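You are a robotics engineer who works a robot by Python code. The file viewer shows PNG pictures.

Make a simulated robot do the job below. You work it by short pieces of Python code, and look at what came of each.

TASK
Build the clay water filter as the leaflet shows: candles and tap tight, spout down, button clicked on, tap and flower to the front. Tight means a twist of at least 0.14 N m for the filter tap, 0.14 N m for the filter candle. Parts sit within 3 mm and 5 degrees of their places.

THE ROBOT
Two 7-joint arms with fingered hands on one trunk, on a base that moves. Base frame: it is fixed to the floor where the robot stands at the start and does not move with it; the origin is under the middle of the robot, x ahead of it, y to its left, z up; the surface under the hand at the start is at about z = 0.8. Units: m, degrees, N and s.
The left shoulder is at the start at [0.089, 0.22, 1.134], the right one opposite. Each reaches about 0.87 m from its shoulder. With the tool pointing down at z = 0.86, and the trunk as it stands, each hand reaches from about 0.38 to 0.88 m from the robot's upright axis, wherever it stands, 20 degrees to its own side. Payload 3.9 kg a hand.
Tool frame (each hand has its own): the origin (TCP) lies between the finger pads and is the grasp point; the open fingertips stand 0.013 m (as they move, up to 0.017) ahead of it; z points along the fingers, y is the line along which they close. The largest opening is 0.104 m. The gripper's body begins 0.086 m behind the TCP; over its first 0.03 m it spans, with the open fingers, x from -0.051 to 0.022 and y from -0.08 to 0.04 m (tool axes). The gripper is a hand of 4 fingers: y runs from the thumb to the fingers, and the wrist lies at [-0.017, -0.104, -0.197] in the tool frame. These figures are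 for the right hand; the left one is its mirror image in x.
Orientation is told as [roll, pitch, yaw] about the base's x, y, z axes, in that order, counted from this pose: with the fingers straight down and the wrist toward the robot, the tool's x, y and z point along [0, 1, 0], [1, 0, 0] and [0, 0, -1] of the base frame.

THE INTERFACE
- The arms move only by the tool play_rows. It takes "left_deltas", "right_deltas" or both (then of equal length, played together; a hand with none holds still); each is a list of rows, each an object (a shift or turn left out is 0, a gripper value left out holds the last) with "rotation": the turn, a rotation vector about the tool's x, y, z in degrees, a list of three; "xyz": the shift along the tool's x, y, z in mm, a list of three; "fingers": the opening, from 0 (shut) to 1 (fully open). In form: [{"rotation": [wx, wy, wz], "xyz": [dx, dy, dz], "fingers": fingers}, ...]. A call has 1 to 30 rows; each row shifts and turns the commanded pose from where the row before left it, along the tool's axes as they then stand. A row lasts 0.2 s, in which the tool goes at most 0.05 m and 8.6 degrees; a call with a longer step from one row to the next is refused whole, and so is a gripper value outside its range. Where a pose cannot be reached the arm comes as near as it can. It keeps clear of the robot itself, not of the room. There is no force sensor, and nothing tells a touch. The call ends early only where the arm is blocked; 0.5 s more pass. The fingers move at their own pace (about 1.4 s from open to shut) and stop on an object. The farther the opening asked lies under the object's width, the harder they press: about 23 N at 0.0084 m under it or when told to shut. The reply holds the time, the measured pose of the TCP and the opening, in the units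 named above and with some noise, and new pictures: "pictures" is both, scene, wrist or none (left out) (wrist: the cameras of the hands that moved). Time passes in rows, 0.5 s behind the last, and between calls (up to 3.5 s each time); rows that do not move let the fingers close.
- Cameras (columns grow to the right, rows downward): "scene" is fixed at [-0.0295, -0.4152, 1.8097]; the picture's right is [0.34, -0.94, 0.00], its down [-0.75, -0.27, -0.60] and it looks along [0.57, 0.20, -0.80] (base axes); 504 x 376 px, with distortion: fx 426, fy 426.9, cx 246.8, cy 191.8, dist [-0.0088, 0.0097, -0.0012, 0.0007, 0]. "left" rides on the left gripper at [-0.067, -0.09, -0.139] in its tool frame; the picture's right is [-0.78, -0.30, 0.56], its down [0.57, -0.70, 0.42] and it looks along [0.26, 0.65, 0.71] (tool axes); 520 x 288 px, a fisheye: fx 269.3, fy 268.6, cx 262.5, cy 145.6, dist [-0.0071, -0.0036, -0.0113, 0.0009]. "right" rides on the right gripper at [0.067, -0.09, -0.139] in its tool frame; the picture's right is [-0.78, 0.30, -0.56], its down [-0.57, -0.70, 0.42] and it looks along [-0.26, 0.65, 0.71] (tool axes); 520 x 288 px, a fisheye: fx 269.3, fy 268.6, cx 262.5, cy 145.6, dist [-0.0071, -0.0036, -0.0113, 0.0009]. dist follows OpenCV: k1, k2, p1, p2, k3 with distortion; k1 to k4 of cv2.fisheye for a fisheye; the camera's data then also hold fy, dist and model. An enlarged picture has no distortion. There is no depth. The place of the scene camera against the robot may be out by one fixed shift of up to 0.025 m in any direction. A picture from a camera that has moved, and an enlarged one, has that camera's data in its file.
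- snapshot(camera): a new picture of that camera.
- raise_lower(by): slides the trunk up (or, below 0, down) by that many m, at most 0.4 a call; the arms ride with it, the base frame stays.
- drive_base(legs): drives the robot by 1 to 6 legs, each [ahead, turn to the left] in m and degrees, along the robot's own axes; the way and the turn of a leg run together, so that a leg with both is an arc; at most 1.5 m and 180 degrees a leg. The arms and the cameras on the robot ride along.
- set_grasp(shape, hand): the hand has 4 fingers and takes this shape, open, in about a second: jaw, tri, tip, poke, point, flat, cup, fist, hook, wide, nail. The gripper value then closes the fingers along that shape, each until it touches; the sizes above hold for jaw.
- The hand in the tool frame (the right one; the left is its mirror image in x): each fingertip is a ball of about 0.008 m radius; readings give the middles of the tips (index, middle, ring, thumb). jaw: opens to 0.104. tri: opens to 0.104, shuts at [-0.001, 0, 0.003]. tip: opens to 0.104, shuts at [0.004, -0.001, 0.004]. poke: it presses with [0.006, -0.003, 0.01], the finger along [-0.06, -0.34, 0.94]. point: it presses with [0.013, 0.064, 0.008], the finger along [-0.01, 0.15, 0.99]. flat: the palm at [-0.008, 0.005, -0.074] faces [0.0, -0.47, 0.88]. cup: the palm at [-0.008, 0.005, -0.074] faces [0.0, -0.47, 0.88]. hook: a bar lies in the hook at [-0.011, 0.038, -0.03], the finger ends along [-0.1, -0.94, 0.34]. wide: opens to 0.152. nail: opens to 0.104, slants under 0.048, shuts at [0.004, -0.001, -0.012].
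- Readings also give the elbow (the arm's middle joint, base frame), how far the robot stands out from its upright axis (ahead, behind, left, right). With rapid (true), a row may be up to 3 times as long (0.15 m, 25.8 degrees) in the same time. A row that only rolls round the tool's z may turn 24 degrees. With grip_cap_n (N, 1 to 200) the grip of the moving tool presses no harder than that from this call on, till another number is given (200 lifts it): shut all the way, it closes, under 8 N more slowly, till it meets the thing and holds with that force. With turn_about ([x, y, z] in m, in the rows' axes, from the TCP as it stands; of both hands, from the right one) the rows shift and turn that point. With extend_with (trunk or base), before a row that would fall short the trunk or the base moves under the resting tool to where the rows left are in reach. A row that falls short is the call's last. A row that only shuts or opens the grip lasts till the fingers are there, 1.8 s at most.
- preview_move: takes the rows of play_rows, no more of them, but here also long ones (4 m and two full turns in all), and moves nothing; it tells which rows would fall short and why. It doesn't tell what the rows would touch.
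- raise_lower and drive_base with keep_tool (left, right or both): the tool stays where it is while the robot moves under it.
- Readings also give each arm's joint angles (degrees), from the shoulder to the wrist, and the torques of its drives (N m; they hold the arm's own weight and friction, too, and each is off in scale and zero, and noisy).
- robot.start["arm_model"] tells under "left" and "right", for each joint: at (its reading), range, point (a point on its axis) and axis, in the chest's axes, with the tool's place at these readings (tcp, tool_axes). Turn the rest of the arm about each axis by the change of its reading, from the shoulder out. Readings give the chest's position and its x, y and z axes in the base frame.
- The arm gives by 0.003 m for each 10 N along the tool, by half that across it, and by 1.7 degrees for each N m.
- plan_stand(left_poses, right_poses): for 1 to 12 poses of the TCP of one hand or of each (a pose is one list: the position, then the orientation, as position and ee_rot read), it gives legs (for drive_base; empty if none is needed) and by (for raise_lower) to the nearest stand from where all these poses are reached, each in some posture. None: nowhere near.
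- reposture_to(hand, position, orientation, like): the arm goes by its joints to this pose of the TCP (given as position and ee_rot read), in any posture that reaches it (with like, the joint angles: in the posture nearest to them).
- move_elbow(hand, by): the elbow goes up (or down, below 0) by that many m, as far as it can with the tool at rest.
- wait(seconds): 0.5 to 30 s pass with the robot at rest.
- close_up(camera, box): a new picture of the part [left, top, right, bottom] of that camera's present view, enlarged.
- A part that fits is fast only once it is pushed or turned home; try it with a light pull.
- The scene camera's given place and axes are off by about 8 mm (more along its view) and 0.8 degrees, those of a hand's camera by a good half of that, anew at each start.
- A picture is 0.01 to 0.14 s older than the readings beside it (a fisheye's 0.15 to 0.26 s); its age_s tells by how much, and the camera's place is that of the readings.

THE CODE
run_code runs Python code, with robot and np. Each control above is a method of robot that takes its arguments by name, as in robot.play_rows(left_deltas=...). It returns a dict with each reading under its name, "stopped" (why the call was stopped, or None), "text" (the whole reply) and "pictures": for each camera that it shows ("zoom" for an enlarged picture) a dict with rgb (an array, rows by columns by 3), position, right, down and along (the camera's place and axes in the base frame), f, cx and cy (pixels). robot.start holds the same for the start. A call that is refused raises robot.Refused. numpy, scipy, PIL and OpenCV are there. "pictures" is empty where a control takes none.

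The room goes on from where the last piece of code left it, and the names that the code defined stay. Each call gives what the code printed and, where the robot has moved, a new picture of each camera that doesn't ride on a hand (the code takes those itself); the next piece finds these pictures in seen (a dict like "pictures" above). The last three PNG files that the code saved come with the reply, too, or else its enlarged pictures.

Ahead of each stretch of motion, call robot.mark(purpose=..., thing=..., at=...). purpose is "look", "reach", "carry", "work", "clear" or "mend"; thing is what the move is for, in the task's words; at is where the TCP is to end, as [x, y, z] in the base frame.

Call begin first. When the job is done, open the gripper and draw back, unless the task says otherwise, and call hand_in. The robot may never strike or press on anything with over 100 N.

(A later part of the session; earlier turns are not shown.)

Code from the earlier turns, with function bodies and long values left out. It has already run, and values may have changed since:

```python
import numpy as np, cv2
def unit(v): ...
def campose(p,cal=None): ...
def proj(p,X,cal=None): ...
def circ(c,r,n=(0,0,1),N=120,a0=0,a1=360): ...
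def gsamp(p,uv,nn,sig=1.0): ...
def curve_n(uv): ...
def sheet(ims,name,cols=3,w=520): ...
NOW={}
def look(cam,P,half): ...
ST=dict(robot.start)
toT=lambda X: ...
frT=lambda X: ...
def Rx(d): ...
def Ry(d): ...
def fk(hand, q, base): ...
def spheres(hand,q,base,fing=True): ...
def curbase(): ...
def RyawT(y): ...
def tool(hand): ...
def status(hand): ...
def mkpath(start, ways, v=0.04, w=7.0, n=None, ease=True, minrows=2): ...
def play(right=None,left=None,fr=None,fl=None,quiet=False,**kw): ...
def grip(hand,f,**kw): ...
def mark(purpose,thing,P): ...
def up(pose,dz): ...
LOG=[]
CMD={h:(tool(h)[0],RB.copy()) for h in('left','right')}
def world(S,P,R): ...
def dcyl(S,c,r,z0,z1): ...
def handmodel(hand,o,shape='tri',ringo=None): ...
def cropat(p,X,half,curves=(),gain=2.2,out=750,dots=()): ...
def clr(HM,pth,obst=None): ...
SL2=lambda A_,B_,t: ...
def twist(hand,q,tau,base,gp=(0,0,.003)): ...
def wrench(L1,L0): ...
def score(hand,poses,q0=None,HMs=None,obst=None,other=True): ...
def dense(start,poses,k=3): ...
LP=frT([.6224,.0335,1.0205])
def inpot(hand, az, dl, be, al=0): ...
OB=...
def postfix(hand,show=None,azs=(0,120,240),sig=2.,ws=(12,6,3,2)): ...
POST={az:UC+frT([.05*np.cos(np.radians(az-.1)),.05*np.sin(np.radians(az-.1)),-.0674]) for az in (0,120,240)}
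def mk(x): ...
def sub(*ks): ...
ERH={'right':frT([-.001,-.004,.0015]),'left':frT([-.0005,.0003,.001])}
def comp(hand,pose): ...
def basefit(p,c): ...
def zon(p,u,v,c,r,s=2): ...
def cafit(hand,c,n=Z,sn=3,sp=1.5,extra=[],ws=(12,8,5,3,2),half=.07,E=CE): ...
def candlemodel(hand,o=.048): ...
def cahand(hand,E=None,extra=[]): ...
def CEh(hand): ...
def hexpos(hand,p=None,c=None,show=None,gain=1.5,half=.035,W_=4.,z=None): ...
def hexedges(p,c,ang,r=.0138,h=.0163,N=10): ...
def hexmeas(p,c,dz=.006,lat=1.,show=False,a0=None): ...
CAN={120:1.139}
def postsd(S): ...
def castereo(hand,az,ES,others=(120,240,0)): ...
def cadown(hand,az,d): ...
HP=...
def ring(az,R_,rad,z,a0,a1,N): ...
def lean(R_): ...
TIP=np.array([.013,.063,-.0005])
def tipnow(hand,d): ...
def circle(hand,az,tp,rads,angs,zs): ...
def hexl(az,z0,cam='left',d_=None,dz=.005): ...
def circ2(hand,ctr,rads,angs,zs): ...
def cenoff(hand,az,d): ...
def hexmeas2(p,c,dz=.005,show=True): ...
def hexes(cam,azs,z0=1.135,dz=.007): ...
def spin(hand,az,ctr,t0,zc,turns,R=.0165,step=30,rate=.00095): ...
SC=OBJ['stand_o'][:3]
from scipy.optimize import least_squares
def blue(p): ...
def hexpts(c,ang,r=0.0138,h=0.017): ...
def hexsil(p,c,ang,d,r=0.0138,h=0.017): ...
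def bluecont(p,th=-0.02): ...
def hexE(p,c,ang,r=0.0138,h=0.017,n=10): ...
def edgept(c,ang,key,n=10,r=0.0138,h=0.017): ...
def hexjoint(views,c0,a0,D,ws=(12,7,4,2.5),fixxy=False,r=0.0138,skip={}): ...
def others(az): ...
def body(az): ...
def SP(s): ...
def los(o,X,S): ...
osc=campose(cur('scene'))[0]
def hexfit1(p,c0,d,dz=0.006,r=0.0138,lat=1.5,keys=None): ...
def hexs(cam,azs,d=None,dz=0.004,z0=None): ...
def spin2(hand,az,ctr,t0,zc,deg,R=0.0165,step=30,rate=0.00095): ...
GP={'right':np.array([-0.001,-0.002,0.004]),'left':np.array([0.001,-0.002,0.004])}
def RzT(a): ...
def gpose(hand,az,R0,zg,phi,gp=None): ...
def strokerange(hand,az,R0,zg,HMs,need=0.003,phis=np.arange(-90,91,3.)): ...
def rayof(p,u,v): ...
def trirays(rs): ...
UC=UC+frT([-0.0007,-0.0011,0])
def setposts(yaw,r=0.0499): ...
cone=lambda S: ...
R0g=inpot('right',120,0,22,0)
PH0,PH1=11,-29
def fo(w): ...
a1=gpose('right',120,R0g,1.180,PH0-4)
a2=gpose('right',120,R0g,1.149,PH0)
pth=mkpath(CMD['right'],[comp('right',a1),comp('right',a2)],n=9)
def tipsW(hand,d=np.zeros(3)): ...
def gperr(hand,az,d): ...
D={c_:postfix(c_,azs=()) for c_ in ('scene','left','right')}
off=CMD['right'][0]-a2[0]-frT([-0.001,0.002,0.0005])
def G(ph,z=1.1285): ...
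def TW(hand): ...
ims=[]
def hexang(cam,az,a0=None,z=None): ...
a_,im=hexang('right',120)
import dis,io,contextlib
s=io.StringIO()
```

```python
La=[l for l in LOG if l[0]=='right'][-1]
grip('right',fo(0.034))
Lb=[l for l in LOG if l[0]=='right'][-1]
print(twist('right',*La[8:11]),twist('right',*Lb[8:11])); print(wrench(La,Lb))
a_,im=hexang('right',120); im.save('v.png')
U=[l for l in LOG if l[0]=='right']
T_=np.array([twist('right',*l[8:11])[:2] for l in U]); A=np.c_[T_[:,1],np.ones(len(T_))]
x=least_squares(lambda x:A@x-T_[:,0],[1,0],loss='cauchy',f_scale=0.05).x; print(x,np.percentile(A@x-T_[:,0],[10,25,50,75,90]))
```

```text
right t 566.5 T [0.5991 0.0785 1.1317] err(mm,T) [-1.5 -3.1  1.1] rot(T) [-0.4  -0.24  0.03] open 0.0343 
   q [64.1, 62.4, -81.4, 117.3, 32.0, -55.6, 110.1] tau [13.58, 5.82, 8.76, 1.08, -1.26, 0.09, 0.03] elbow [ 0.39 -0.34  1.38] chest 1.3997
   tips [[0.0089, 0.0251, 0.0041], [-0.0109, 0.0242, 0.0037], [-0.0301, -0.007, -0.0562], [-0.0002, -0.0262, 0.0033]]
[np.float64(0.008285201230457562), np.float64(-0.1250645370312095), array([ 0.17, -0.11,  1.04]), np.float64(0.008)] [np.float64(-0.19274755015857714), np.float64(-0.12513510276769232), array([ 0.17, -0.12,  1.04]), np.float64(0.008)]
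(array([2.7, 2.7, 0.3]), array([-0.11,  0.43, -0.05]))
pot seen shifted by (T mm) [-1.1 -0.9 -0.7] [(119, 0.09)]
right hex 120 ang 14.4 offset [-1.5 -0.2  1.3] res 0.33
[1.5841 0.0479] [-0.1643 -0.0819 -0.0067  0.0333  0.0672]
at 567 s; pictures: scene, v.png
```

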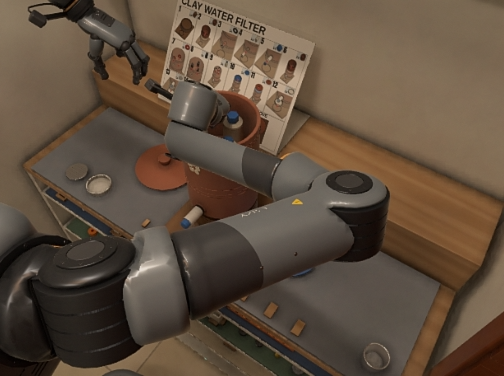

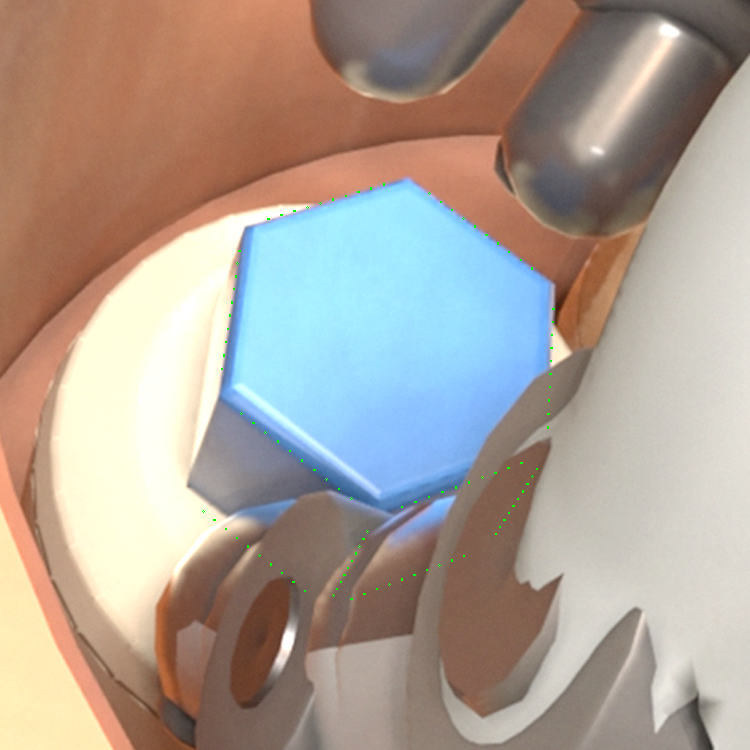

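```python
HMc=[handmodel('right',0.046),handmodel('right',0.055)]
for be in (20,23):
    print(be,[(al,tuple(map(float,strokerange('right',120,inpot('right',120,0,be,al),1.107,HMc,phis=np.arange(-40,21,1.))[0]))) for al in (2,4,6,8)])
R1g=inpot('right',120,0,21,6)
e_=gperr('right',120,np.array(frT([-0.0011,-0.0005,-0.0007]))); print(toT(e_).round(4))
def G1(ph,z=1.107): P_,R_=gpose('right',120,R1g,z,ph); return (P_+off,R_)
ways=[G1(-14,1.129),G1(-9,1.122),G1(-4,1.107)]
pth=mkpath(CMD['right'],ways,n=8)
for i,p_ in enumerate(pth):
    w=min(0.055,0.034+0.012*i); p2=(p_[0]-off,p_[1])
    print(i,round(p2[0][2],4),w,clr(handmodel('right',w),[p2],{'pots':OB['pots'],'oth':others(120),'own':lambda S:dcyl(S,POST[120],0.024,1.03,CAN[120]-0.0195)}))
```

```text
20 [(2, (24.0, -23.0, 1.0)), (4, (26.0, -26.0, 0.0)), (6, (28.0, -29.0, -1.0)), (8, (30.0, -31.0, -1.0))]
23 [(2, (26.0, -25.0, 1.0)), (4, (28.0, -28.0, 0.0)), (6, (20.0, -30.0, -10.0)), (8, (14.0, -29.0, -15.0))]
[ 0.0016 -0.0006  1.1283]
0 1.1327 0.034 {'pots': (4.0, 0), 'oth': (21.7, 0), 'own': (2.8, 0)}
1 1.1328 0.046 {'pots': (4.3, 0), 'oth': (20.4, 0), 'own': (5.9, 0)}
2 1.1328 0.055 {'pots': (5.7, 0), 'oth': (20.7, 0), 'own': (8.8, 0)}
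3 1.1329 0.055 {'pots': (8.2, 0), 'oth': (18.1, 0), 'own': (8.3, 0)}
4 1.1328 0.055 {'pots': (9.4, 0), 'oth': (16.1, 0), 'own': (7.7, 0)}
5 1.1259 0.055 {'pots': (7.1, 0), 'oth': (10.9, 0), 'own': (6.1, 0)}
6 1.1166 0.055 {'pots': (5.5, 0), 'oth': (7.3, 0), 'own': (0.6, 0)}
7 1.1109 0.055 {'pots': (4.8, 0), 'oth': (4.3, 0), 'own': (0.2, 0)}
at 567 s; pictures: none, as the robot has not moved
```

```python
def hexloc(cam,az,z=None):
    z=CAN[az] if z is None else z
    d_=postfix(cam,azs=()); c0=np.r_[POST[az][:2],z]; p=look(cam,c0-[0,0,.005],0.03)
    G_=[(x,y,a) for x in np.arange(-3,3.1,1.) for y in np.arange(-3,3.1,1.) for a in np.arange(0,60,5.)]
    def sc(g):
        c=c0+d_+np.r_[g[0],g[1],0]/1e3; U=[proj(p,edgept(c,g[2],('t',i),n=5)) for i in range(6)]
        return np.minimum(gsamp(p,np.vstack(U),np.vstack([curve_n(u) for u in U]),sig=2.0),3).mean()
    g=max(G_,key=sc)
    c,a_,m,ims=hexjoint([(cam,p)],c0+np.r_[g[0],g[1],0]/1e3,g[2],{cam:d_},ws=(6,4,2.5))
    o=campose(p)[0]; cs=c+d_; cs=o+(cs-o)*(z+d_[2]-o[2])/(cs[2]-o[2])
    print(cam,'hex',az,'ang %.1f'%(a_%60),'offset',(toT(cs-d_-c0)*1e3).round(1),'res',round(m,2))
    return cs,a_%60,ims[0],d_
cs,a_,im,d_=hexloc('right',120)
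P_,R_=tool('right'); e_=P_+R_@GP['right']-cs; print('grip centre - hex',toT(e_).round(4))
off=off-np.r_[e_[:2],0]*0.7
pth=mkpath(CMD['right'],[G1(-14,1.129),G1(-9,1.122),G1(-4,1.108)],n=9)
mark('reach','filter candle (left front), its cap',pth[-1][0])
play(right=pth,fr=fo(0.057),settle=0,quiet=True)
grip('right',0.0,grip_cap_n=11)
Lg=[l for l in LOG if l[0]=='right'][-1]
mark('work','filter candle (left front): screw it tight',G1(-24,1.108)[0])
play(right=[G1(-4-20*t,1.108) for t in (0.12,0.32,0.54,0.76,0.92,1.0)])
La=[l for l in LOG if l[0]=='right'][-1]
def tw(l): t=twist(l[0],*l[8:11]); return t[0]-1.58*t[1]
print(tw(Lg),tw(La),ST['right_fingertips'])
cs,a_,im,d_=hexloc('right',120); im.save('v.png')
```

```text
pot seen shifted by (T mm) [-1.1 -0.9 -0.7] [(118, 0.09)]
right hex 120 ang 14.7 offset [-0.7 -0.2  0. ] res 0.32
grip centre - hex [ 0.0022  0.     -0.006 ]
right t 570.1 T [0.5972 0.0801 1.1105] err(mm,T) [-2.2 -2.7  0.6] rot(T) [-0.44 -0.07  0.27] open 0.042 
   q [70.3, 62.4, -85.7, 108.1, 63.0, -36.4, 67.2] tau [14.54, 5.74, 8.92, -0.05, -1.02, 0.44, 0.06] elbow [ 0.39 -0.33  1.4 ] chest 1.4043
   tips [[0.0094, 0.0276, 0.0047], [-0.0108, 0.0285, 0.0044], [-0.03, -0.0074, -0.0553], [0.0005, -0.0302, 0.0034]]
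right t 571.9 T [0.5968 0.0787 1.1125] err(mm,T) [-2.7 -3.2  2.6] rot(T) [-0.18  0.04  0.78] open 0.039 
   q [66.1, 61.9, -83.3, 112.8, 43.8, -47.8, 97.4] tau [13.61, 5.0, 7.99, -0.26, -0.7, 0.08, 0.27] elbow [ 0.39 -0.33  1.38] chest 1.3998
0.0686045911728832 0.35545996847049866 [[0.0094, 0.0276, 0.0047], [-0.0117, 0.0272, 0.004], [-0.0301, -0.0039, -0.0644], [-0.0021, -0.0289, 0.0034]]
pot seen shifted by (T mm) [-0.9 -0.9  0.2] [(133, 0.1)]
right hex 120 ang 4.1 offset [-0.5 -0.2  0. ] res 0.61
at 572 s; pictures: scene, v.png
```

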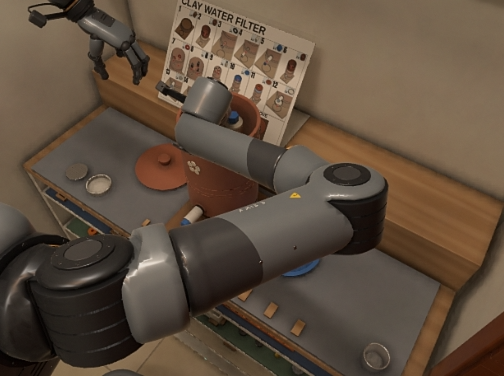

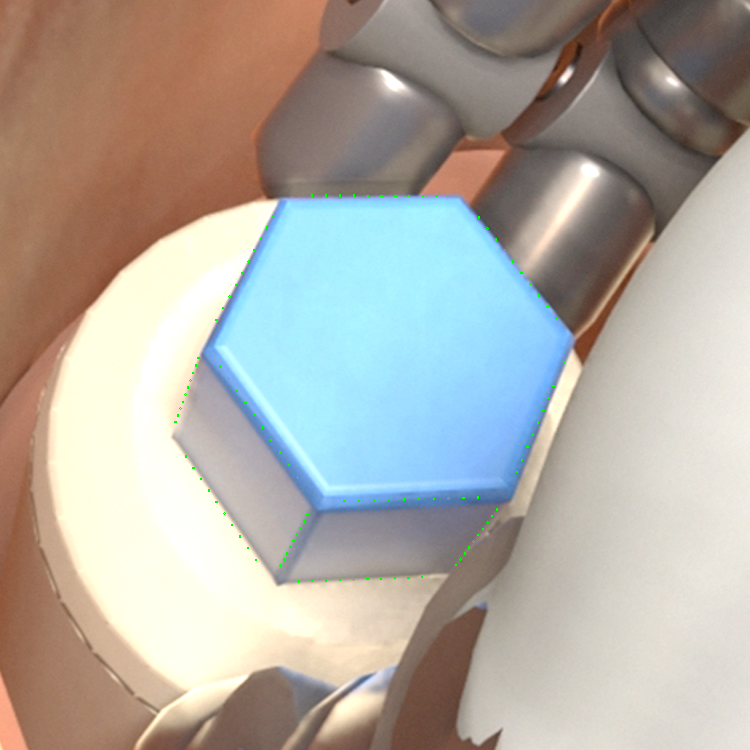

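```python
mark('clear','filter candle (left front)',CMD['right'][0])
grip('right',fo(0.056))
Lb=[l for l in LOG if l[0]=='right'][-1]
print('twist held',tw(La)-tw(Lb), wrench(La,Lb))
cs,a_,im,d_=hexloc('right',120)
for be in (-18,-22,-26,-30):
    print(be,[(al,tuple(map(float,strokerange('right',0,inpot('right',180,0,be,al),1.107,HMc,phis=np.arange(-40,41,2.))[0]))) for al in (-4,0,4,8)])
```

```text
right t 573.2 T [0.5971 0.0787 1.1107] err(mm,T) [-2.4 -3.3  0.9] rot(T) [-0.27  0.06  0.32] open 0.0547 
   q [66.0, 61.7, -83.3, 112.7, 43.6, -48.2, 97.9] tau [14.54, 5.02, 8.94, 0.56, -1.17, 0.28, 0.03] elbow [ 0.39 -0.33  1.38] chest 1.3998
   tips [[0.0099, 0.0353, 0.0035], [-0.0106, 0.0351, 0.0039], [-0.0297, -0.007, -0.056], [-0.0005, -0.0375, 0.0025]]
twist held 0.345603105225468 (array([ 2.2,  1.1, -2.5]), array([-0.06,  0.49, -0.1 ]))
pot seen shifted by (T mm) [-1.5 -1.2 -0.3] [(141, 0.11)]
right hex 120 ang 3.8 offset [-0.7 -0.2  0. ] res 0.82
-18 [(-4, (4.0, 10.0, 14.0)), (0, (8.0, 12.0, 20.0)), (4, (6.0, 16.0, 22.0)), (8, (8.0, 18.0, 26.0))]
-22 [(-4, (18.0, -2.0, 16.0)), (0, (16.0, 4.0, 20.0)), (4, (16.0, 8.0, 24.0)), (8, (16.0, 12.0, 28.0))]
-26 [(-4, (26.0, -8.0, 18.0)), (0, (26.0, -4.0, 22.0)), (4, (28.0, -2.0, 26.0)), (8, (26.0, 4.0, 30.0))]
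-30 [(-4, (28.0, -10.0, 18.0)), (0, (30.0, -6.0, 24.0)), (4, (30.0, -2.0, 28.0)), (8, (32.0, 0.0, 32.0))]
at 573 s; pictures: scene, 1585_zoom.png, 1586_zoom.png
```

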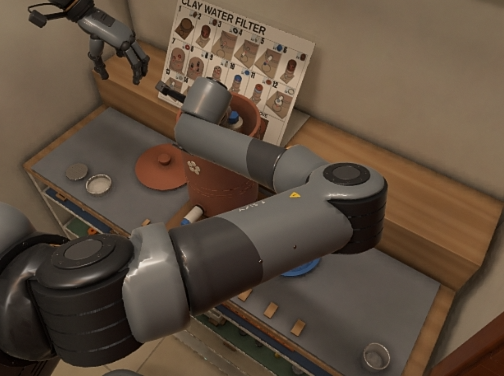

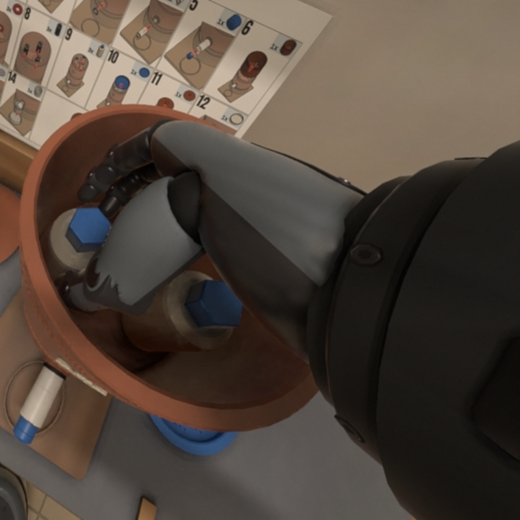

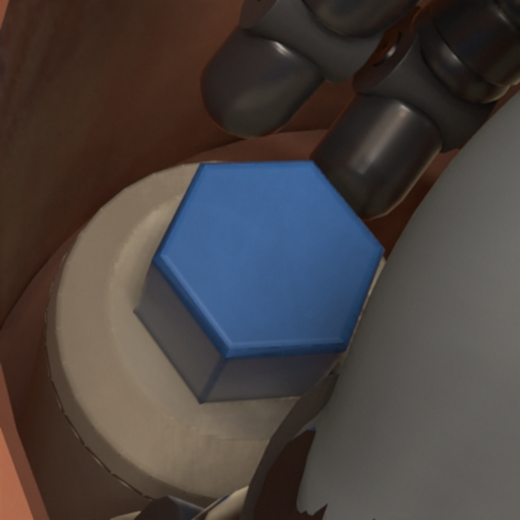

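```python
HM56=handmodel('right',0.056)
own=lambda az:(lambda S:min(dcyl(S,POST[az],0.024,1.03,CAN[az]-0.0195),dcyl(S,POST[az],0.0138,1.03,CAN[az])))
cur0=(CMD['right'][0]-off,CMD['right'][1])
for be,al,p0 in ((-26,-4,15),(-28,-4,16),(-28,0,20)):
    R2g=inpot('right',180,0,be,al)
    def G2n(ph,z=1.107): return gpose('right',0,R2g,z,ph)
    ex1=up(cur0,0.035); ex2=(ex1[0]+np.array([0,0,0.03])+frT([0.008,-0.012,0]),SL2(cur0[1],G2n(p0)[1],0.12))
    mid=(np.r_[UC[:2],1.195]+frT([0.005,0.005,0]),SL2(cur0[1],G2n(p0)[1],0.55))
    pre=G2n(p0-5,1.165); pre=(pre[0]+frT([-0.004,0,0]),pre[1])
    pth=mkpath(cur0,[ex1,ex2,mid,pre,G2n(p0,1.14)],v=0.035,w=7.5)
    rest=[G2n(p0,1.125),G2n(p0)]+[G2n(p0-t) for t in (7,14,20)]
    print(be,al,len(pth),SP(score('right',pth+rest)))
    print(clr(HM56,dense(cur0,pth+rest),{'pots':OB['pots'],'p120':own(120),'p240':own(240),'p0':own(0)}))
```

```text
-26 -4 18 {'e': 0.0, 'm': 27.523, 'q6': 19.859, 'dq': 23.691, 'tot': 539.607, 'env': 0.169, 'torso': 0.202, 'oth': 0.119, 'd': 1, 'q': [72.794, 65.201, -90.759, 103.554, 63.898, -19.932, -9.275], 'n': 23}
{'pots': (5.1, 53), 'p120': (1.1, 0), 'p240': (18.7, 68), 'p0': (1.0, 62)}
-28 -4 18 {'e': 0.0, 'm': 27.314, 'q6': 17.181, 'dq': 26.737, 'tot': 563.163, 'env': 0.168, 'torso': 0.202, 'oth': 0.119, 'd': 1, 'q': [72.044, 65.562, -90.974, 104.097, 59.339, -18.883, -7.442], 'n': 23}
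{'pots': (4.8, 57), 'p120': (1.1, 0), 'p240': (16.9, 68), 'p0': (1.0, 65)}
-28 0 19 {'e': 0.0, 'm': 27.663, 'q6': 22.753, 'dq': 21.644, 'tot': 514.502, 'env': 0.171, 'torso': 0.201, 'oth': 0.119, 'd': 1, 'q': [73.52, 64.471, -90.448, 103.538, 66.046, -22.826, -15.237], 'n': 24}
{'pots': (4.6, 56), 'p120': (1.0, 0), 'p240': (19.5, 0), 'p0': (1.0, 62)}
at 573 s; pictures: none, as the robot has not moved
```

```python
R2g=inpot('right',180,0,-28,0); p0=19
def G2n(ph,z=1.107): return gpose('right',0,R2g,z,ph)
c0_=CMD['right']; off2=-ERH['right']*np.array([1,1,0.7])
ex1=up(c0_,0.035); ex2=(ex1[0]+np.array([0,0,0.03])+frT([0.008,-0.012,0]),SL2(cur0[1],G2n(p0)[1],0.12))
mid=(np.r_[UC[:2],1.195]+frT([0.005,0.005,0]),SL2(cur0[1],G2n(p0)[1],0.55))
pre=G2n(p0-5,1.168); pre=(pre[0]+frT([-0.005,0,0])+off2,pre[1])
end=G2n(p0-2,1.145); end=(end[0]+off2+frT([-0.002,0,0]),end[1])
pth=mkpath(c0_,[ex1,ex2,mid,pre,end],v=0.03,w=6.5)
print(len(pth)); 
mark('reach','filter candle (far), to tighten it',end[0])
play(right=pth)
NOW.clear()
ims=[]
for cam in ('scene','left','right'):
    X=np.r_[POST[0][:2],1.135]; p=look(cam,X,0.065); ims.append(cropat(p,X,0.06))
sheet(ims,'v.png',cols=3,w=480)
```

```text
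21
right t 578.1 T [0.664  0.0379 1.1499] err(mm,T) [-1.5 -1.3  2.9] rot(T) [-0.44  0.05  0.17] open 0.0553 
   q [75.9, 65.9, -82.1, 99.4, 107.7, -32.6, -63.9] tau [15.83, 6.33, 9.02, -0.94, -0.58, 0.65, 0.14] elbow [ 0.39 -0.33  1.43] chest 1.404
at 578 s; pictures: scene, v.png
```

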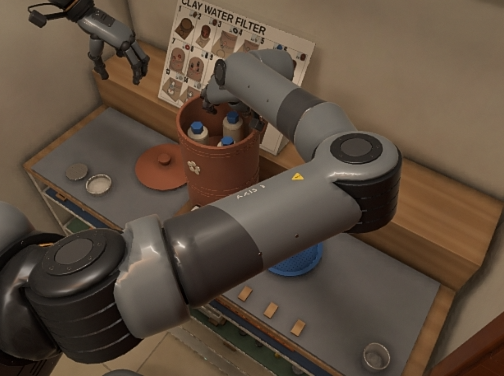

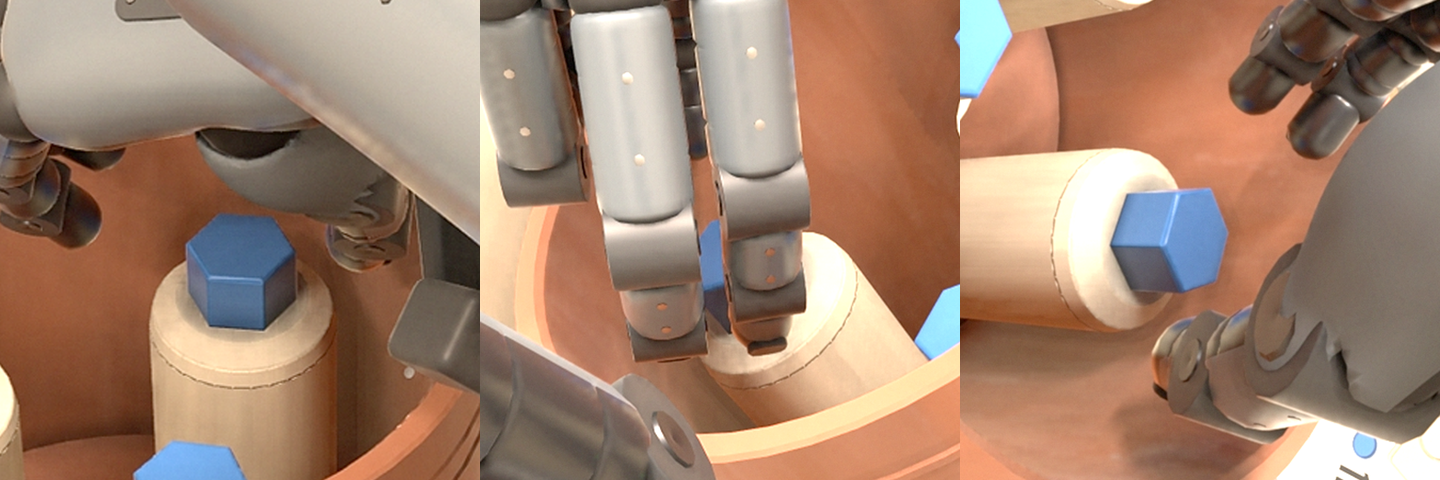

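```python
D={c_:postfix(c_,azs=()) for c_ in ('scene','right')}
vs=[(c_,look(c_,np.r_[POST[0][:2],1.126],0.03)) for c_ in ('scene','right')]
c,a0_,m,ims=hexjoint(vs,np.r_[POST[0][:2],1.1334],-1,D,ws=(8,5,3,2.5))
print(toT(c).round(4),a0_,m, (toT(c-POST[0])*1e3).round(1))
o,im2=hexs('scene',(0,120,240),D['scene'],dz=0.002)
P_,R_=tool('right'); e_=P_+R_@GP['right']-D['right']-c; print('grip centre - hex',toT(e_).round(4))
T_=tipsW('right',D['right'])[[0,1,3]]+D['scene']; p=look('scene',np.r_[POST[0][:2],1.14],0.065); o_=campose(p)[0]
sheet(ims+im2+[cropat(p,np.r_[POST[0][:2],1.14],0.06,[circ(t,0.0075,unit(o_-t),N=30) for t in T_])],'v.png',cols=3,w=400)
```

```text
pot seen shifted by (T mm) [-0.2 -0.1 -0.4] [(133, 0.05)]
pot seen shifted by (T mm) [-1.  -0.4  1.1] [(138, 0.14)]
[0.6701 0.0345 1.1333] -0.28124847654088775 0.7413535212290976 [ 0.3  0.4 40.1]
scene hex 0 z 1.1335 ang 58.7 side -0.0
scene hex 120 z 1.1334 ang 3.5 side -0.2
scene hex 240 z 1.1387 ang 55.8 side 0.1
grip centre - hex [-0.0019  0.0027  0.0124]
at 578 s; pictures: v.png
```

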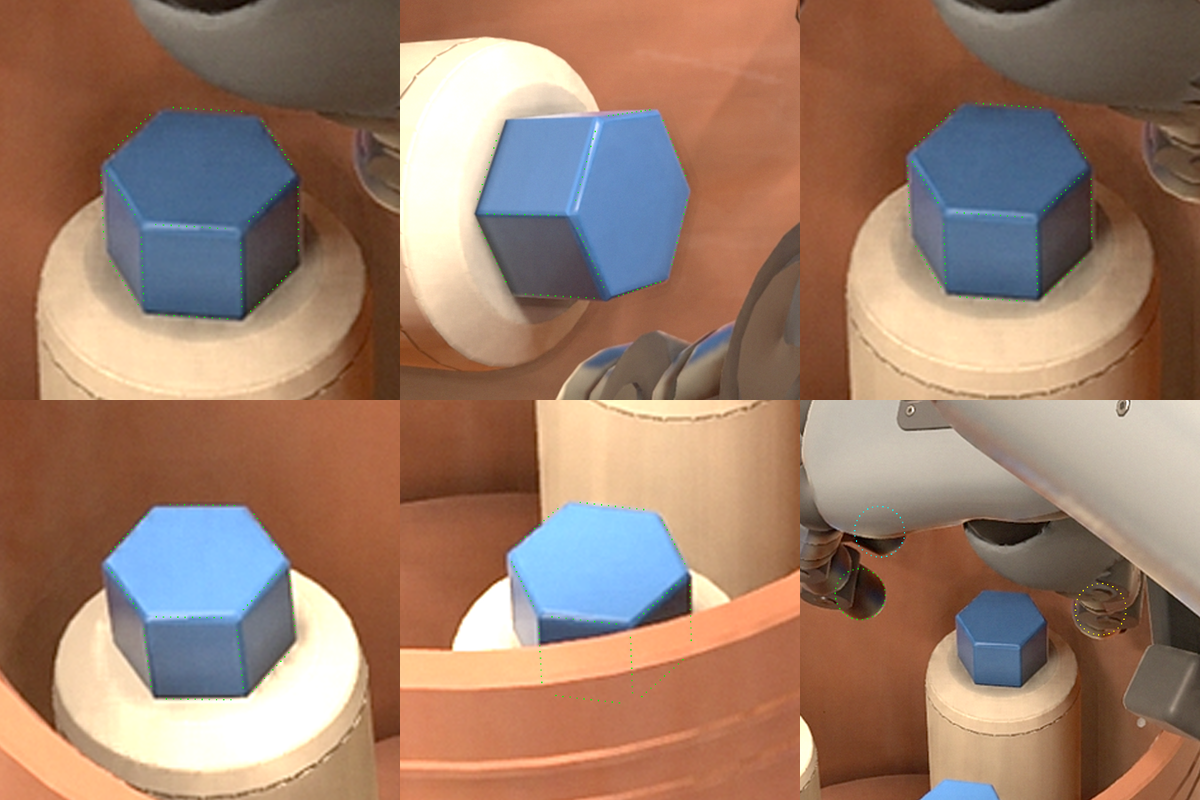

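```python
off2=CMD['right'][0]-G2n(p0-2,1.145)[0]-np.r_[e_[:2],0.0007]; print(toT(off2))
def G2(ph,z=1.1055): P_,R_=G2n(ph,z); return (P_+off2,R_)
play(right=mkpath(CMD['right'],[G2(p0,1.128),G2(p0)],n=5),settle=0,quiet=True)
P_,R_=tool('right'); print('grip centre - hex',toT(P_+R_@GP['right']-D['right']-c).round(4))
grip('right',0.0,grip_cap_n=11)
Lg=[l for l in LOG if l[0]=='right'][-1]
mark('work','filter candle (far): screw it tight',G2(p0-21)[0])
play(right=[G2(p0-21*t) for t in (0.1,0.27,0.46,0.65,0.82,0.94,1.0)])
La=[l for l in LOG if l[0]=='right'][-1]
print(tw(Lg),tw(La),twist('right',*La[8:11]),ST['right_fingertips'])
cs,a_,im,d_=hexloc('right',0)
o,im2=hexs('scene',(0,120,240),None,dz=0.002)
sheet([im]+im2,'v.png',cols=4,w=350)
```

```text
[ 0.0009  0.0013 -0.0018]
grip centre - hex [ 0.0009 -0.0017 -0.028 ]
right t 580.9 T [0.6664 0.0338 1.1099] err(mm,T) [-1.  -2.7  3.1] rot(T) [-0.49  0.03  0.07] open 0.0376 
   q [72.4, 63.1, -82.2, 95.5, 110.2, -31.5, -71.1] tau [15.72, 6.5, 8.31, -0.86, -0.56, 0.42, 0.21] elbow [ 0.4  -0.33  1.41] chest 1.4018
   tips [[0.0089, 0.026, 0.004], [-0.0117, 0.0258, 0.0035], [-0.0301, -0.0069, -0.0588], [-0.0002, -0.0303, 0.0026]]
right t 582.9 T [0.6653 0.036  1.1079] err(mm,T) [-2.7 -1.5  1.1] rot(T) [-0.53 -0.23  0.32] open 0.0361 
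   q [75.9, 64.7, -94.8, 104.3, 59.7, -21.4, -6.9] tau [14.05, 6.88, 8.11, -2.25, -0.49, 0.11, 0.26] elbow [ 0.39 -0.33  1.42] chest 1.4023
0.19661588843812172 0.2687971491240907 [np.float64(0.6393628373030524), np.float64(0.23453524568288717), array([-0.5 , -0.18,  1.6 ]), np.float64(0.01)] [[0.0087, 0.0241, 0.0038], [-0.0117, 0.0258, 0.0035], [-0.0293, -0.0039, -0.0641], [-0.0018, -0.0308, 0.0025]]
pot seen shifted by (T mm) [ 0.1  0.8 -1.5] [(124, 0.1)]
right hex 0 ang 56.6 offset [-3.5 -0.3  0. ] res 0.57
pot seen shifted by (T mm) [ 0.1  0.1 -0.7] [(109, 0.06)]
scene hex 0 z 1.1351 ang 25.7 side 0.0
scene hex 120 z 1.1334 ang 4.1 side -0.1
scene hex 240 z 1.1365 ang 6.2 side -0.9
at 583 s; pictures: scene, v.png
```

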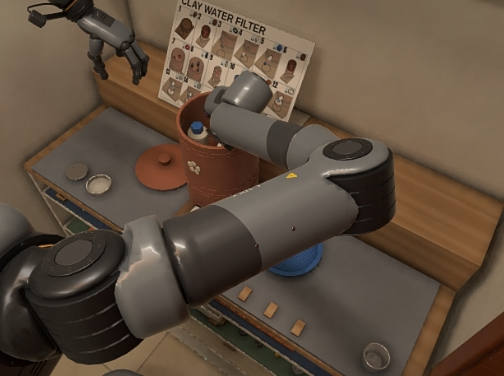

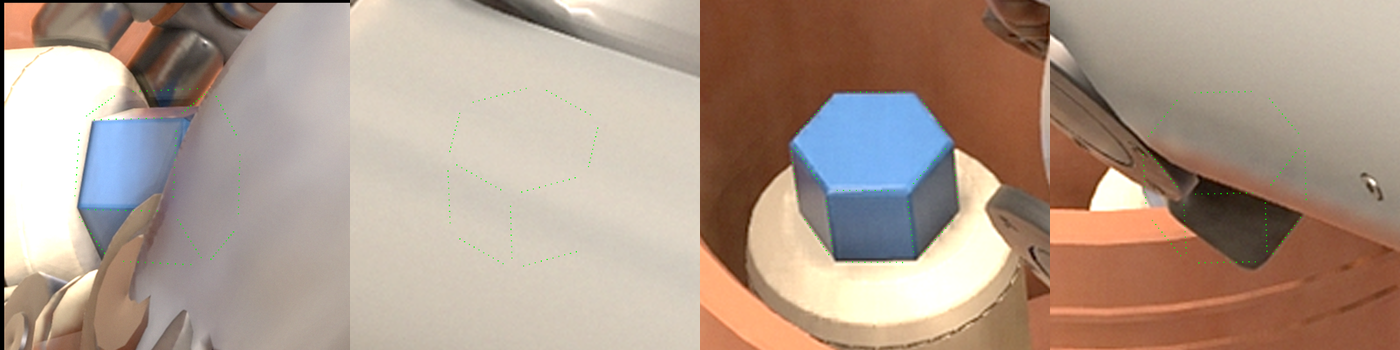

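```python
mark('clear','filter candle (far)',CMD['right'][0])
grip('right',fo(0.056))
Lb=[l for l in LOG if l[0]=='right'][-1]
print('twist held',tw(La)-tw(Lb), wrench(La,Lb)); print(La[9]-Lb[9])
NOW.clear()
D={c_:postfix(c_,azs=()) for c_ in ('left','right')}
vs=[(c_,look(c_,np.r_[POST[0][:2],1.126],0.03)) for c_ in ('left','right')]
ims=[]
for c_,p in vs:
    for a in (-1,-11,-21):
        ims.append(cropat(p,c+D[c_]-[0,0,.008],0.03,[np.vstack([X for k,X in hexE(p,c+D[c_],a)])]))
sheet(ims,'v.png',cols=3,w=460)
```

```text
right t 584.6 T [0.6662 0.0341 1.1083] err(mm,T) [-1.8 -3.4  1.5] rot(T) [-0.4  -0.2  -0.17] open 0.0572 
   q [75.5, 64.7, -94.5, 104.2, 59.1, -21.5, -6.3] tau [15.11, 5.62, 8.7, -0.56, -0.73, 0.56, 0.08] elbow [ 0.4  -0.33  1.42] chest 1.4012
   tips [[0.0099, 0.036, 0.0041], [-0.0113, 0.0368, 0.0037], [-0.0299, -0.0068, -0.0539], [-0.0004, -0.0375, 0.0026]]
twist held 0.24918400614682423 (array([ 3.5, -1. , -1.8]), array([ 0.06,  0.42, -0.05]))
[-1.06  1.26 -0.59 -1.69  0.24 -0.45  0.18]
pot seen shifted by (T mm) [ 0.7  0.8 -1.2] [(136, 0.06)]
pot seen shifted by (T mm) [-0.4 -0.3 -0.2] [(124, 0.09)]
at 585 s; pictures: scene, v.png
```

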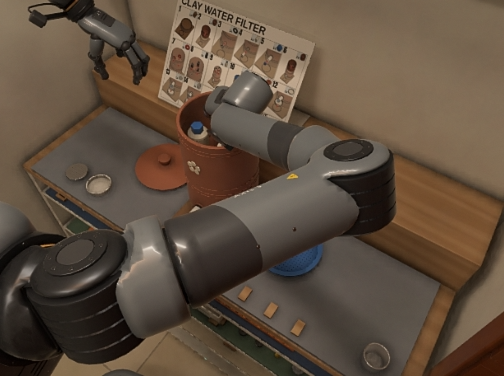

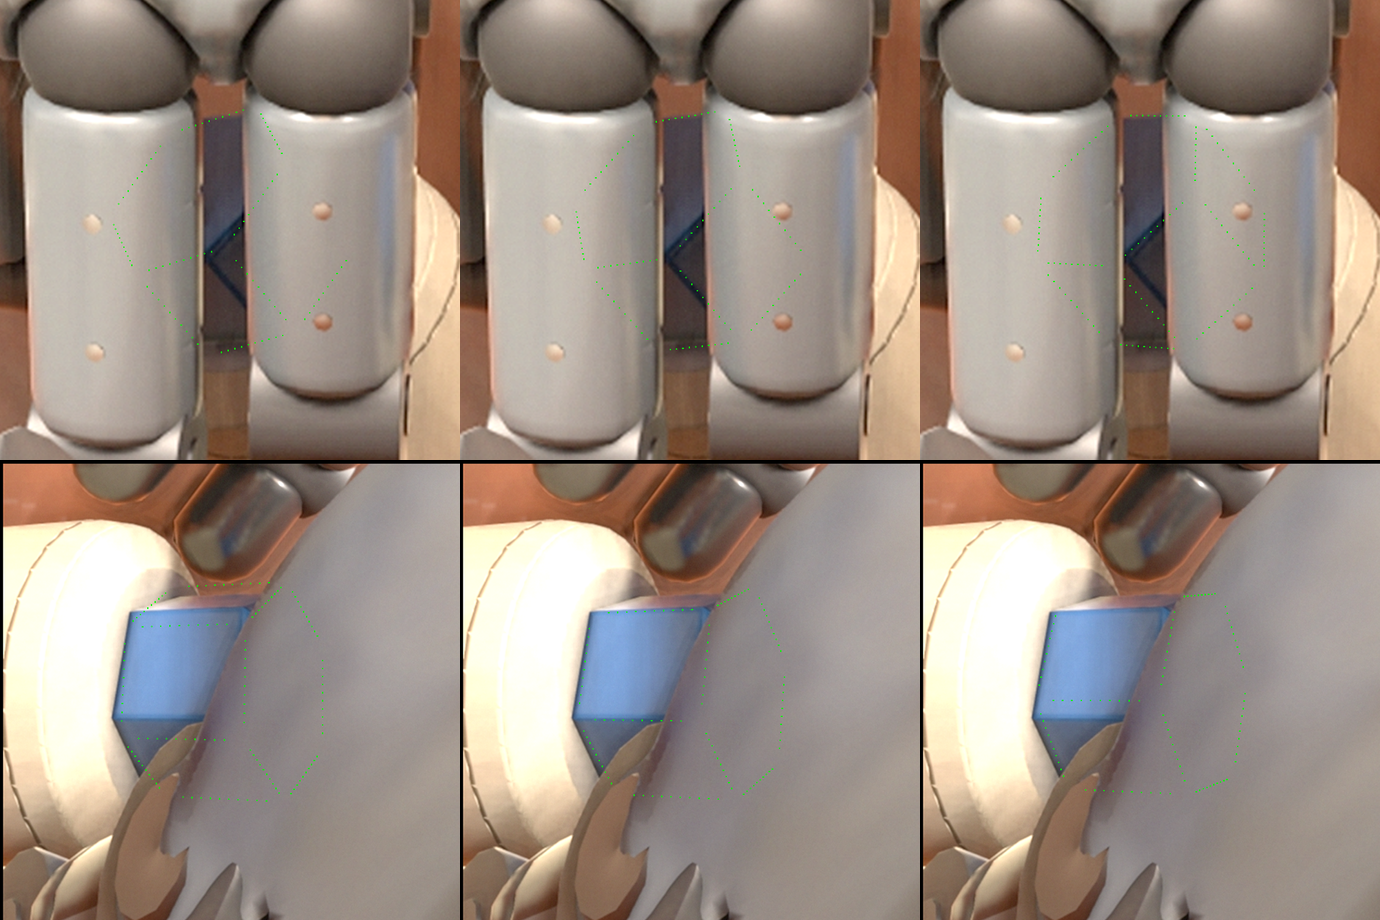

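```python
off2=off2+frT([0.0,0.0012,-0.0005])
mark('work','filter candle (far): screw it tight',G2(p0-18)[0])
play(right=[G2(p0-21+21*t) for t in (0.15,0.4,0.68,0.9,1.0)],settle=0,quiet=True)
grip('right',0.0,grip_cap_n=13)
Lg=[l for l in LOG if l[0]=='right'][-1]
play(right=[G2(p0-17*t) for t in (0.12,0.32,0.55,0.77,0.93,1.0)])
La=[l for l in LOG if l[0]=='right'][-1]; print(ST['right_fingertips'])
mark('clear','filter candle (far)',CMD['right'][0])
grip('right',fo(0.056))
Lb=[l for l in LOG if l[0]=='right'][-1]
print('twist held',tw(La)-tw(Lb)); print(La[9]-Lb[9])
NOW.clear()
D={c_:postfix(c_,azs=()) for c_ in ('right','scene')}
p=look('right',np.r_[POST[0][:2],1.126],0.03)
sheet([cropat(p,c+D['right']-[0,0,.008],0.03,[np.vstack([X for k,X in hexE(p,c+D['right'],a)])]) for a in (-11,-16,-21)],'v.png',cols=3,w=460)
o,im2=hexs('scene',(120,),D['scene'],dz=0.002)
```

```text
right t 587.4 T [0.6647 0.0361 1.1076] err(mm,T) [-2.7 -1.5  1.3] rot(T) [-0.26 -0.19  0.29] open 0.04 
   q [78.0, 63.2, -88.8, 95.3, 116.1, -28.8, -73.7] tau [15.7, 6.1, 8.84, -2.47, -0.47, 0.52, 0.05] elbow [ 0.4  -0.32  1.42] chest 1.3978
   tips [[0.0094, 0.0249, 0.0039], [-0.0114, 0.0241, 0.0034], [-0.0306, -0.0072, -0.0555], [-0.0005, -0.0334, 0.0023]]
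right t 589.3 T [0.6628 0.0362 1.1087] err(mm,T) [-5.  -2.3  2.4] rot(T) [-0.48 -0.08  0.66] open 0.0367 
   q [87.5, 63.8, -108.3, 103.8, 69.6, -13.1, -12.6] tau [15.35, 6.34, 7.86, -3.88, -0.49, 0.22, 0.24] elbow [ 0.4  -0.32  1.46] chest 1.3978
[[0.008, 0.0231, 0.0038], [-0.0114, 0.0241, 0.0034], [-0.0299, -0.004, -0.0649], [-0.0016, -0.0328, 0.0034]]
right t 591.5 T [0.665  0.0363 1.1079] err(mm,T) [-2.9 -2.2  1.6] rot(T) [-0.32 -0.07  0.14] open 0.0565 
   q [86.8, 63.8, -107.5, 103.6, 68.3, -13.7, -11.5] tau [15.25, 4.76, 8.52, -2.47, -0.68, 0.51, 0.22] elbow [ 0.4  -0.32  1.45] chest 1.3978
   tips [[0.0101, 0.0356, 0.0039], [-0.011, 0.036, 0.0035], [-0.0305, -0.0069, -0.0545], [0.0002, -0.0371, 0.0034]]
twist held -0.030867551957776074
[ 0.1   1.58 -0.66 -1.41  0.19 -0.29  0.02]
pot seen shifted by (T mm) [-0.7  0.5 -0.1] [(120, 0.2)]
pot seen shifted by (T mm) [ 0.3  0.2 -0.9] [(108, 0.05)]
scene hex 120 z 1.1334 ang 3.7 side -0.2
at 591 s; pictures: scene, v.png
```

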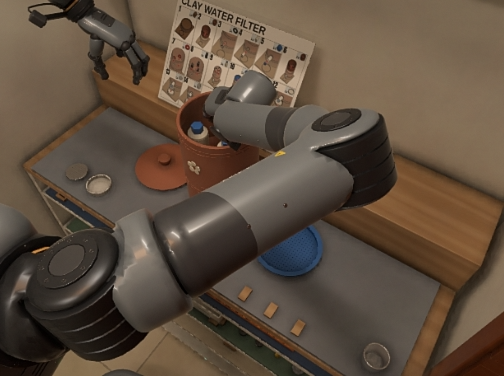

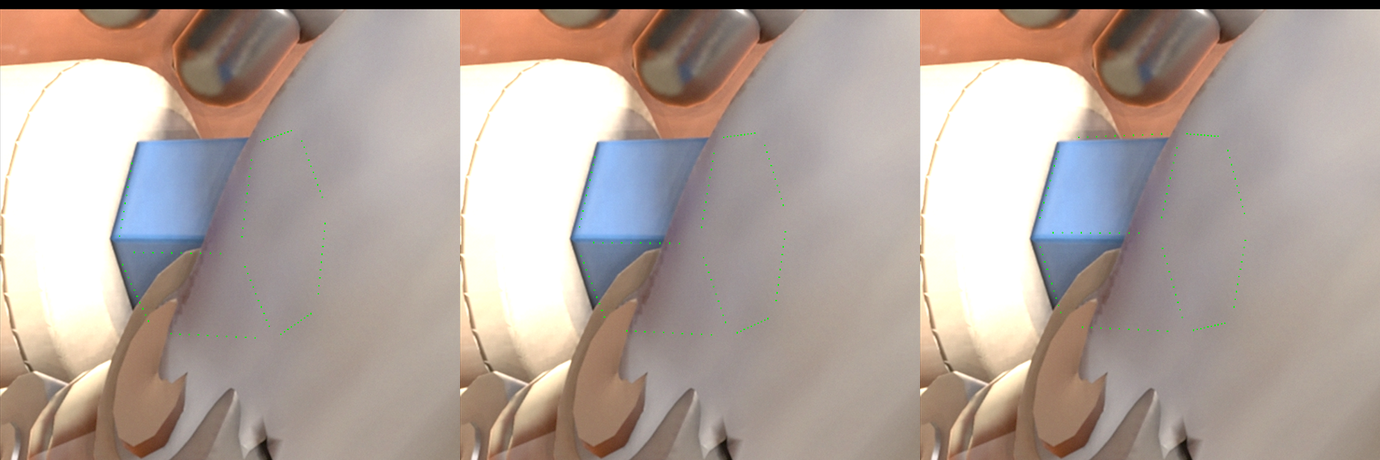

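```python
r=robot.snapshot(camera='left'); print([k for k in r.keys()]); print(r['text'][:600])
U=[l for l in LOG if l[0]=='right']
for l in U[-16:]:
    t=twist('right',*l[8:11]); print(l[1],np.round(l[8][4:],1),np.round(l[9][4:],2),'tw %.3f'%(t[0]-1.58*t[1]),t[2])
print([np.round(x,3) if hasattr(x,'shape') else x for x in U[-1][2:8]])
p,R_,ps_,ax=fk('right',U[-1][8],U[-1][10]); print(np.round(R_.T@ax[6],3),np.round(R_.T@(ps_[6]-p),3))
```

```text
['stopped', 'text', 'taken', 'pictures']
taken
189 [ 78.8 -43.4  63.5] [-0.95  0.45  0.11] tw 0.124 [-0.01 -0.2   1.12]
191 [ 81.7 -29.7  43.2] [-0.86  0.69  0.08] tw 0.072 [-0.15 -0.22  1.23]
193 [ 79.8 -27.3  43.5] [-0.89  0.7   0.13] tw 0.140 [-0.16 -0.22  1.24]
193 [ 79.8 -27.3  43.5] [-0.89  0.7   0.13] tw 0.140 [-0.16 -0.22  1.24]
194 [ 31.8 -55.6 110.2] [-1.23  0.37  0.25] tw 0.206 [ 0.17 -0.11  1.04]
195 [ 32.  -55.6 110.1] [-1.26  0.09  0.03] tw 0.005 [ 0.17 -0.12  1.04]
197 [ 63.  -36.4  67.2] [-1.02  0.44  0.06] tw 0.069 [ 0.01 -0.2   1.11]
198 [ 43.8 -47.8  97.4] [-0.7   0.08  0.27] tw 0.355 [ 0.14 -0.15  1.04]
199 [ 43.6 -48.2  97.9] [-1.17  0.28  0.03] tw 0.010 [ 0.14 -0.14  1.04]
200 [107.7 -32.6 -63.9] [-0.58  0.65  0.14] tw 0.108 [-0.27  0.08  1.38]
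202 [110.2 -31.5 -71.1] [-0.56  0.42  0.21] tw 0.197 [-0.24  0.1   1.36]
203 [ 59.7 -21.4  -6.9] [-0.49  0.11  0.26] tw 0.269 [-0.5  -0.18  1.6 ]
204 [ 59.1 -21.5  -6.3] [-0.73  0.56  0.08] tw 0.020 [-0.49 -0.18  1.59]
206 [116.1 -28.8 -73.7] [-0.47  0.52  0.05] tw -0.026 [-0.25  0.1   1.37]
207 [ 69.6 -13.1 -12.6] [-0.49  0.22  0.24] tw 0.311 [-0.83 -0.25  1.96]
208 [ 68.3 -13.7 -11.5] [-0.68  0.51  0.22] tw 0.342 [-0.79 -0.24  1.92]
[array([ 0.653, -0.129,  1.108]), array([[-0.863,  0.211,  0.459],
       [ 0.183,  0.978, -0.104],
       [-0.47 , -0.006, -0.882]]), array([ 0.657, -0.128,  1.106]), array([[-0.863,  0.213,  0.459],
       [ 0.188,  0.977, -0.1  ],
       [-0.469,  0.   , -0.883]]), array([ 0.654, -0.129,  1.107]), array([[-0.863,  0.211,  0.459],
       [ 0.182,  0.977, -0.107],
       [-0.471, -0.009, -0.882]])]
[0.    0.602 0.799] [-0.017 -0.071 -0.153]
at 591 s; pictures: none, as the robot has not moved
```

```python
MX=np.array([-1,1,1,1.]); HPL=HP*MX; TIPL=TIP*MX[:3]
def ringL(az,R_,rads,zs,angs):
    return [(np.r_[POST[az][:2],0]+frT([r*np.cos(np.radians(t)),r*np.sin(np.radians(t)),z])-R_@TIPL,R_) for r,z,t in zip(np.broadcast_to(rads,np.shape(angs)),np.broadcast_to(zs,np.shape(angs)),angs)]
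CAN.update({0:1.1334,120:1.1334})
REL=np.array([150,118,92,65,35,5,-25,-55,-82,-105,-135,-180.]); RAD=np.array([25.5,23,18.5,16.5,16.5,16.5,16.5,16.5,16.5,19.5,24.5,27])/1e3
for psi in (-80,-90,-100):
  for al,be in ((4,-3),(7,-3)):
    R_=RyawT(psi)@Rx(al)@Ry(be); pth=ringL(240,R_,RAD,1.1305,psi+REL)
    print(psi,al,be,clr(HPL,pth,{'pots':OB['pots'],'oth':others(240),'body':lambda S:dcyl(S,POST[240],0.024,1.03,1.135-0.0195)}),
      [round(1e3*dcyl(world(HPL,*p_),POST[240],0.0138,1.03,1.136),1) for p_ in pth])
  e=ringL(240,R_,0.027,1.155,[psi+170])[0]
  mid=(frT([0.58,0.17,1.225]),SL2(CMD['left'][1],R_,0.5))
  pp=mkpath(CMD['left'],[mid,up(e,0.03),e]); print(len(pp),SP(score('left',pp+pth,other=False)),clr(HPL,dense(CMD['left'],pp),sub('pots','posts')))
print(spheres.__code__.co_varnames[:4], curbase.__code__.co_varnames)
```

```text
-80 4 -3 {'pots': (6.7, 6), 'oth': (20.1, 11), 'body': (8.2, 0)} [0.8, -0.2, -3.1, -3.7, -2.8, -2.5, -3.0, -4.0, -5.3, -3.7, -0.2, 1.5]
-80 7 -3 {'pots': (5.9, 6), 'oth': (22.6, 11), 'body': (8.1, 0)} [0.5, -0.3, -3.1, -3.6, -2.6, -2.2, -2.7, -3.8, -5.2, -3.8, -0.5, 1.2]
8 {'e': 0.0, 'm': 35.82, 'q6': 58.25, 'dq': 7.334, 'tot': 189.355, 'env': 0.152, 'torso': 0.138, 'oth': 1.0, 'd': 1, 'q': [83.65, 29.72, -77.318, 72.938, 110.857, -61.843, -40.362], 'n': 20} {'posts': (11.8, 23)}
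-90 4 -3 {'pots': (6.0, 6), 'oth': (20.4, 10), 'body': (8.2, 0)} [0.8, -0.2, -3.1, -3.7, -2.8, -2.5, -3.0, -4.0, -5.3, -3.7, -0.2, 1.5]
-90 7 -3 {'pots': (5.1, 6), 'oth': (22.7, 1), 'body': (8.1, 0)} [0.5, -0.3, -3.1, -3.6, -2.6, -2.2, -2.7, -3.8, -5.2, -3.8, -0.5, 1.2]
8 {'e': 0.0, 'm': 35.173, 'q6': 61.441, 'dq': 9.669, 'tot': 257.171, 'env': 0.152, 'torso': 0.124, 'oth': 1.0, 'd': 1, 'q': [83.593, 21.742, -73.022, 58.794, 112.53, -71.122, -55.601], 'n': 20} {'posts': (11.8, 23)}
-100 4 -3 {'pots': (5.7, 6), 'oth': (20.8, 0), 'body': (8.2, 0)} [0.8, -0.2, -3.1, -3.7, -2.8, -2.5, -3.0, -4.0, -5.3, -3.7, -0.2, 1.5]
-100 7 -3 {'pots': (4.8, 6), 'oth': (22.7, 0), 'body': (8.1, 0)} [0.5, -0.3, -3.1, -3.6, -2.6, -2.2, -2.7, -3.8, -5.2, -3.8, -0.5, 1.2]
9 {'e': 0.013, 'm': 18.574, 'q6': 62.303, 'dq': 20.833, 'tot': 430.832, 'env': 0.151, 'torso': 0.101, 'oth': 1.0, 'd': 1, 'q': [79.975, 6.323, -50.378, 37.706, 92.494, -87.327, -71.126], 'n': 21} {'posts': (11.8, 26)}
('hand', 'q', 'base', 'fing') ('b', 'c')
at 591 s; pictures: none, as the robot has not moved
```

```python
R240=RyawT(-80)@Rx(4)@Ry(-3)
c0_=CMD['right']
best=[]
for hb,hz,psi in ((-0.20,1.08,45),(-0.24,1.08,45),(-0.22,1.12,55),(-0.22,1.05,35)):
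    hovR=(frT([0.60,hb,hz]),RyawT(psi))
    ex1=(c0_[0]+np.array([0,0,0.04])+frT([-0.003,0,0]),c0_[1]); ex2=(c0_[0]+frT([-0.012,-0.012,0.088]),SL2(c0_[1],hovR[1],0.1))
    m1=(frT([0.635,-0.07,1.215]),SL2(c0_[1],hovR[1],0.4)); m2=(frT([0.61,-0.17,1.17]),SL2(c0_[1],hovR[1],0.75))
    pth=mkpath(c0_,[ex1,ex2,m1,m2,hovR],v=0.04,w=7)
    s=score('right',pth); print(len(pth),SP(s))
    print(clr(HM56,dense((c0_[0]-off2,c0_[1]),[(p_[0]-off2,p_[1]) for p_ in pth]),{'pots':OB['pots'],'p120':own(120),'p240':own(240),'p0':own(0)}))
    S=spheres('right',s['q'],curbase()); S=np.asarray(S) if not isinstance(S,tuple) else np.c_[S[0],S[1]]
    print([round(1e3*los(osc,X,S)) for X in (np.r_[POST[240][:2],1.135],SC+frT([-0.07,-0.055,0]),SC+frT([0.05,-0.075,0]),SC+frT([-0.09,0.0,0]),LP+frT([0.05,-0.075,0]))])
```

```text
12 {'e': 0.0, 'm': 21.689, 'q6': 16.96, 'dq': 7.388, 'tot': 203.607, 'env': 0.096, 'torso': 0.195, 'oth': 0.16, 'd': 1, 'q': [78.997, 96.533, -109.444, 117.492, 81.382, -16.96, 9.854], 'n': 12}
{'pots': (7.8, 0), 'p120': (18.1, 0), 'p240': (22.6, 0), 'p0': (0.9, 0)}
[80, 12, 33, 23, 50]
13 {'e': 0.0, 'm': 21.593, 'q6': 18.274, 'dq': 6.897, 'tot': 175.306, 'env': 0.092, 'torso': 0.195, 'oth': 0.159, 'd': 1, 'q': [78.568, 99.71, -108.107, 114.871, 98.555, -18.274, -8.749], 'n': 13}
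{'pots': (7.8, 0), 'p120': (18.0, 0), 'p240': (22.4, 0), 'p0': (0.9, 1)}
[84, 16, 39, 26, 68]
12 {'e': 0.0, 'm': 24.81, 'q6': 20.777, 'dq': 7.752, 'tot': 176.148, 'env': 0.095, 'torso': 0.195, 'oth': 0.159, 'd': 1, 'q': [82.926, 100.307, -103.553, 113.669, 115.788, -28.427, -28.684], 'n': 12}
{'pots': (7.8, 0), 'p120': (18.0, 0), 'p240': (22.4, 0), 'p0': (0.9, 1)}
[80, 13, 36, 23, 64]
14 {'e': 0.0, 'm': 18.851, 'q6': 13.385, 'dq': 10.361, 'tot': 270.112, 'env': 0.091, 'torso': 0.195, 'oth': 0.159, 'd': 1, 'q': [66.988, 96.147, -105.728, 115.337, 49.142, -13.385, 44.149], 'n': 14}
{'pots': (7.8, 0), 'p120': (18.0, 0), 'p240': (22.4, 0), 'p0': (0.9, 1)}
[91, 21, 35, 29, 70]
at 591 s; pictures: none, as the robot has not moved
```

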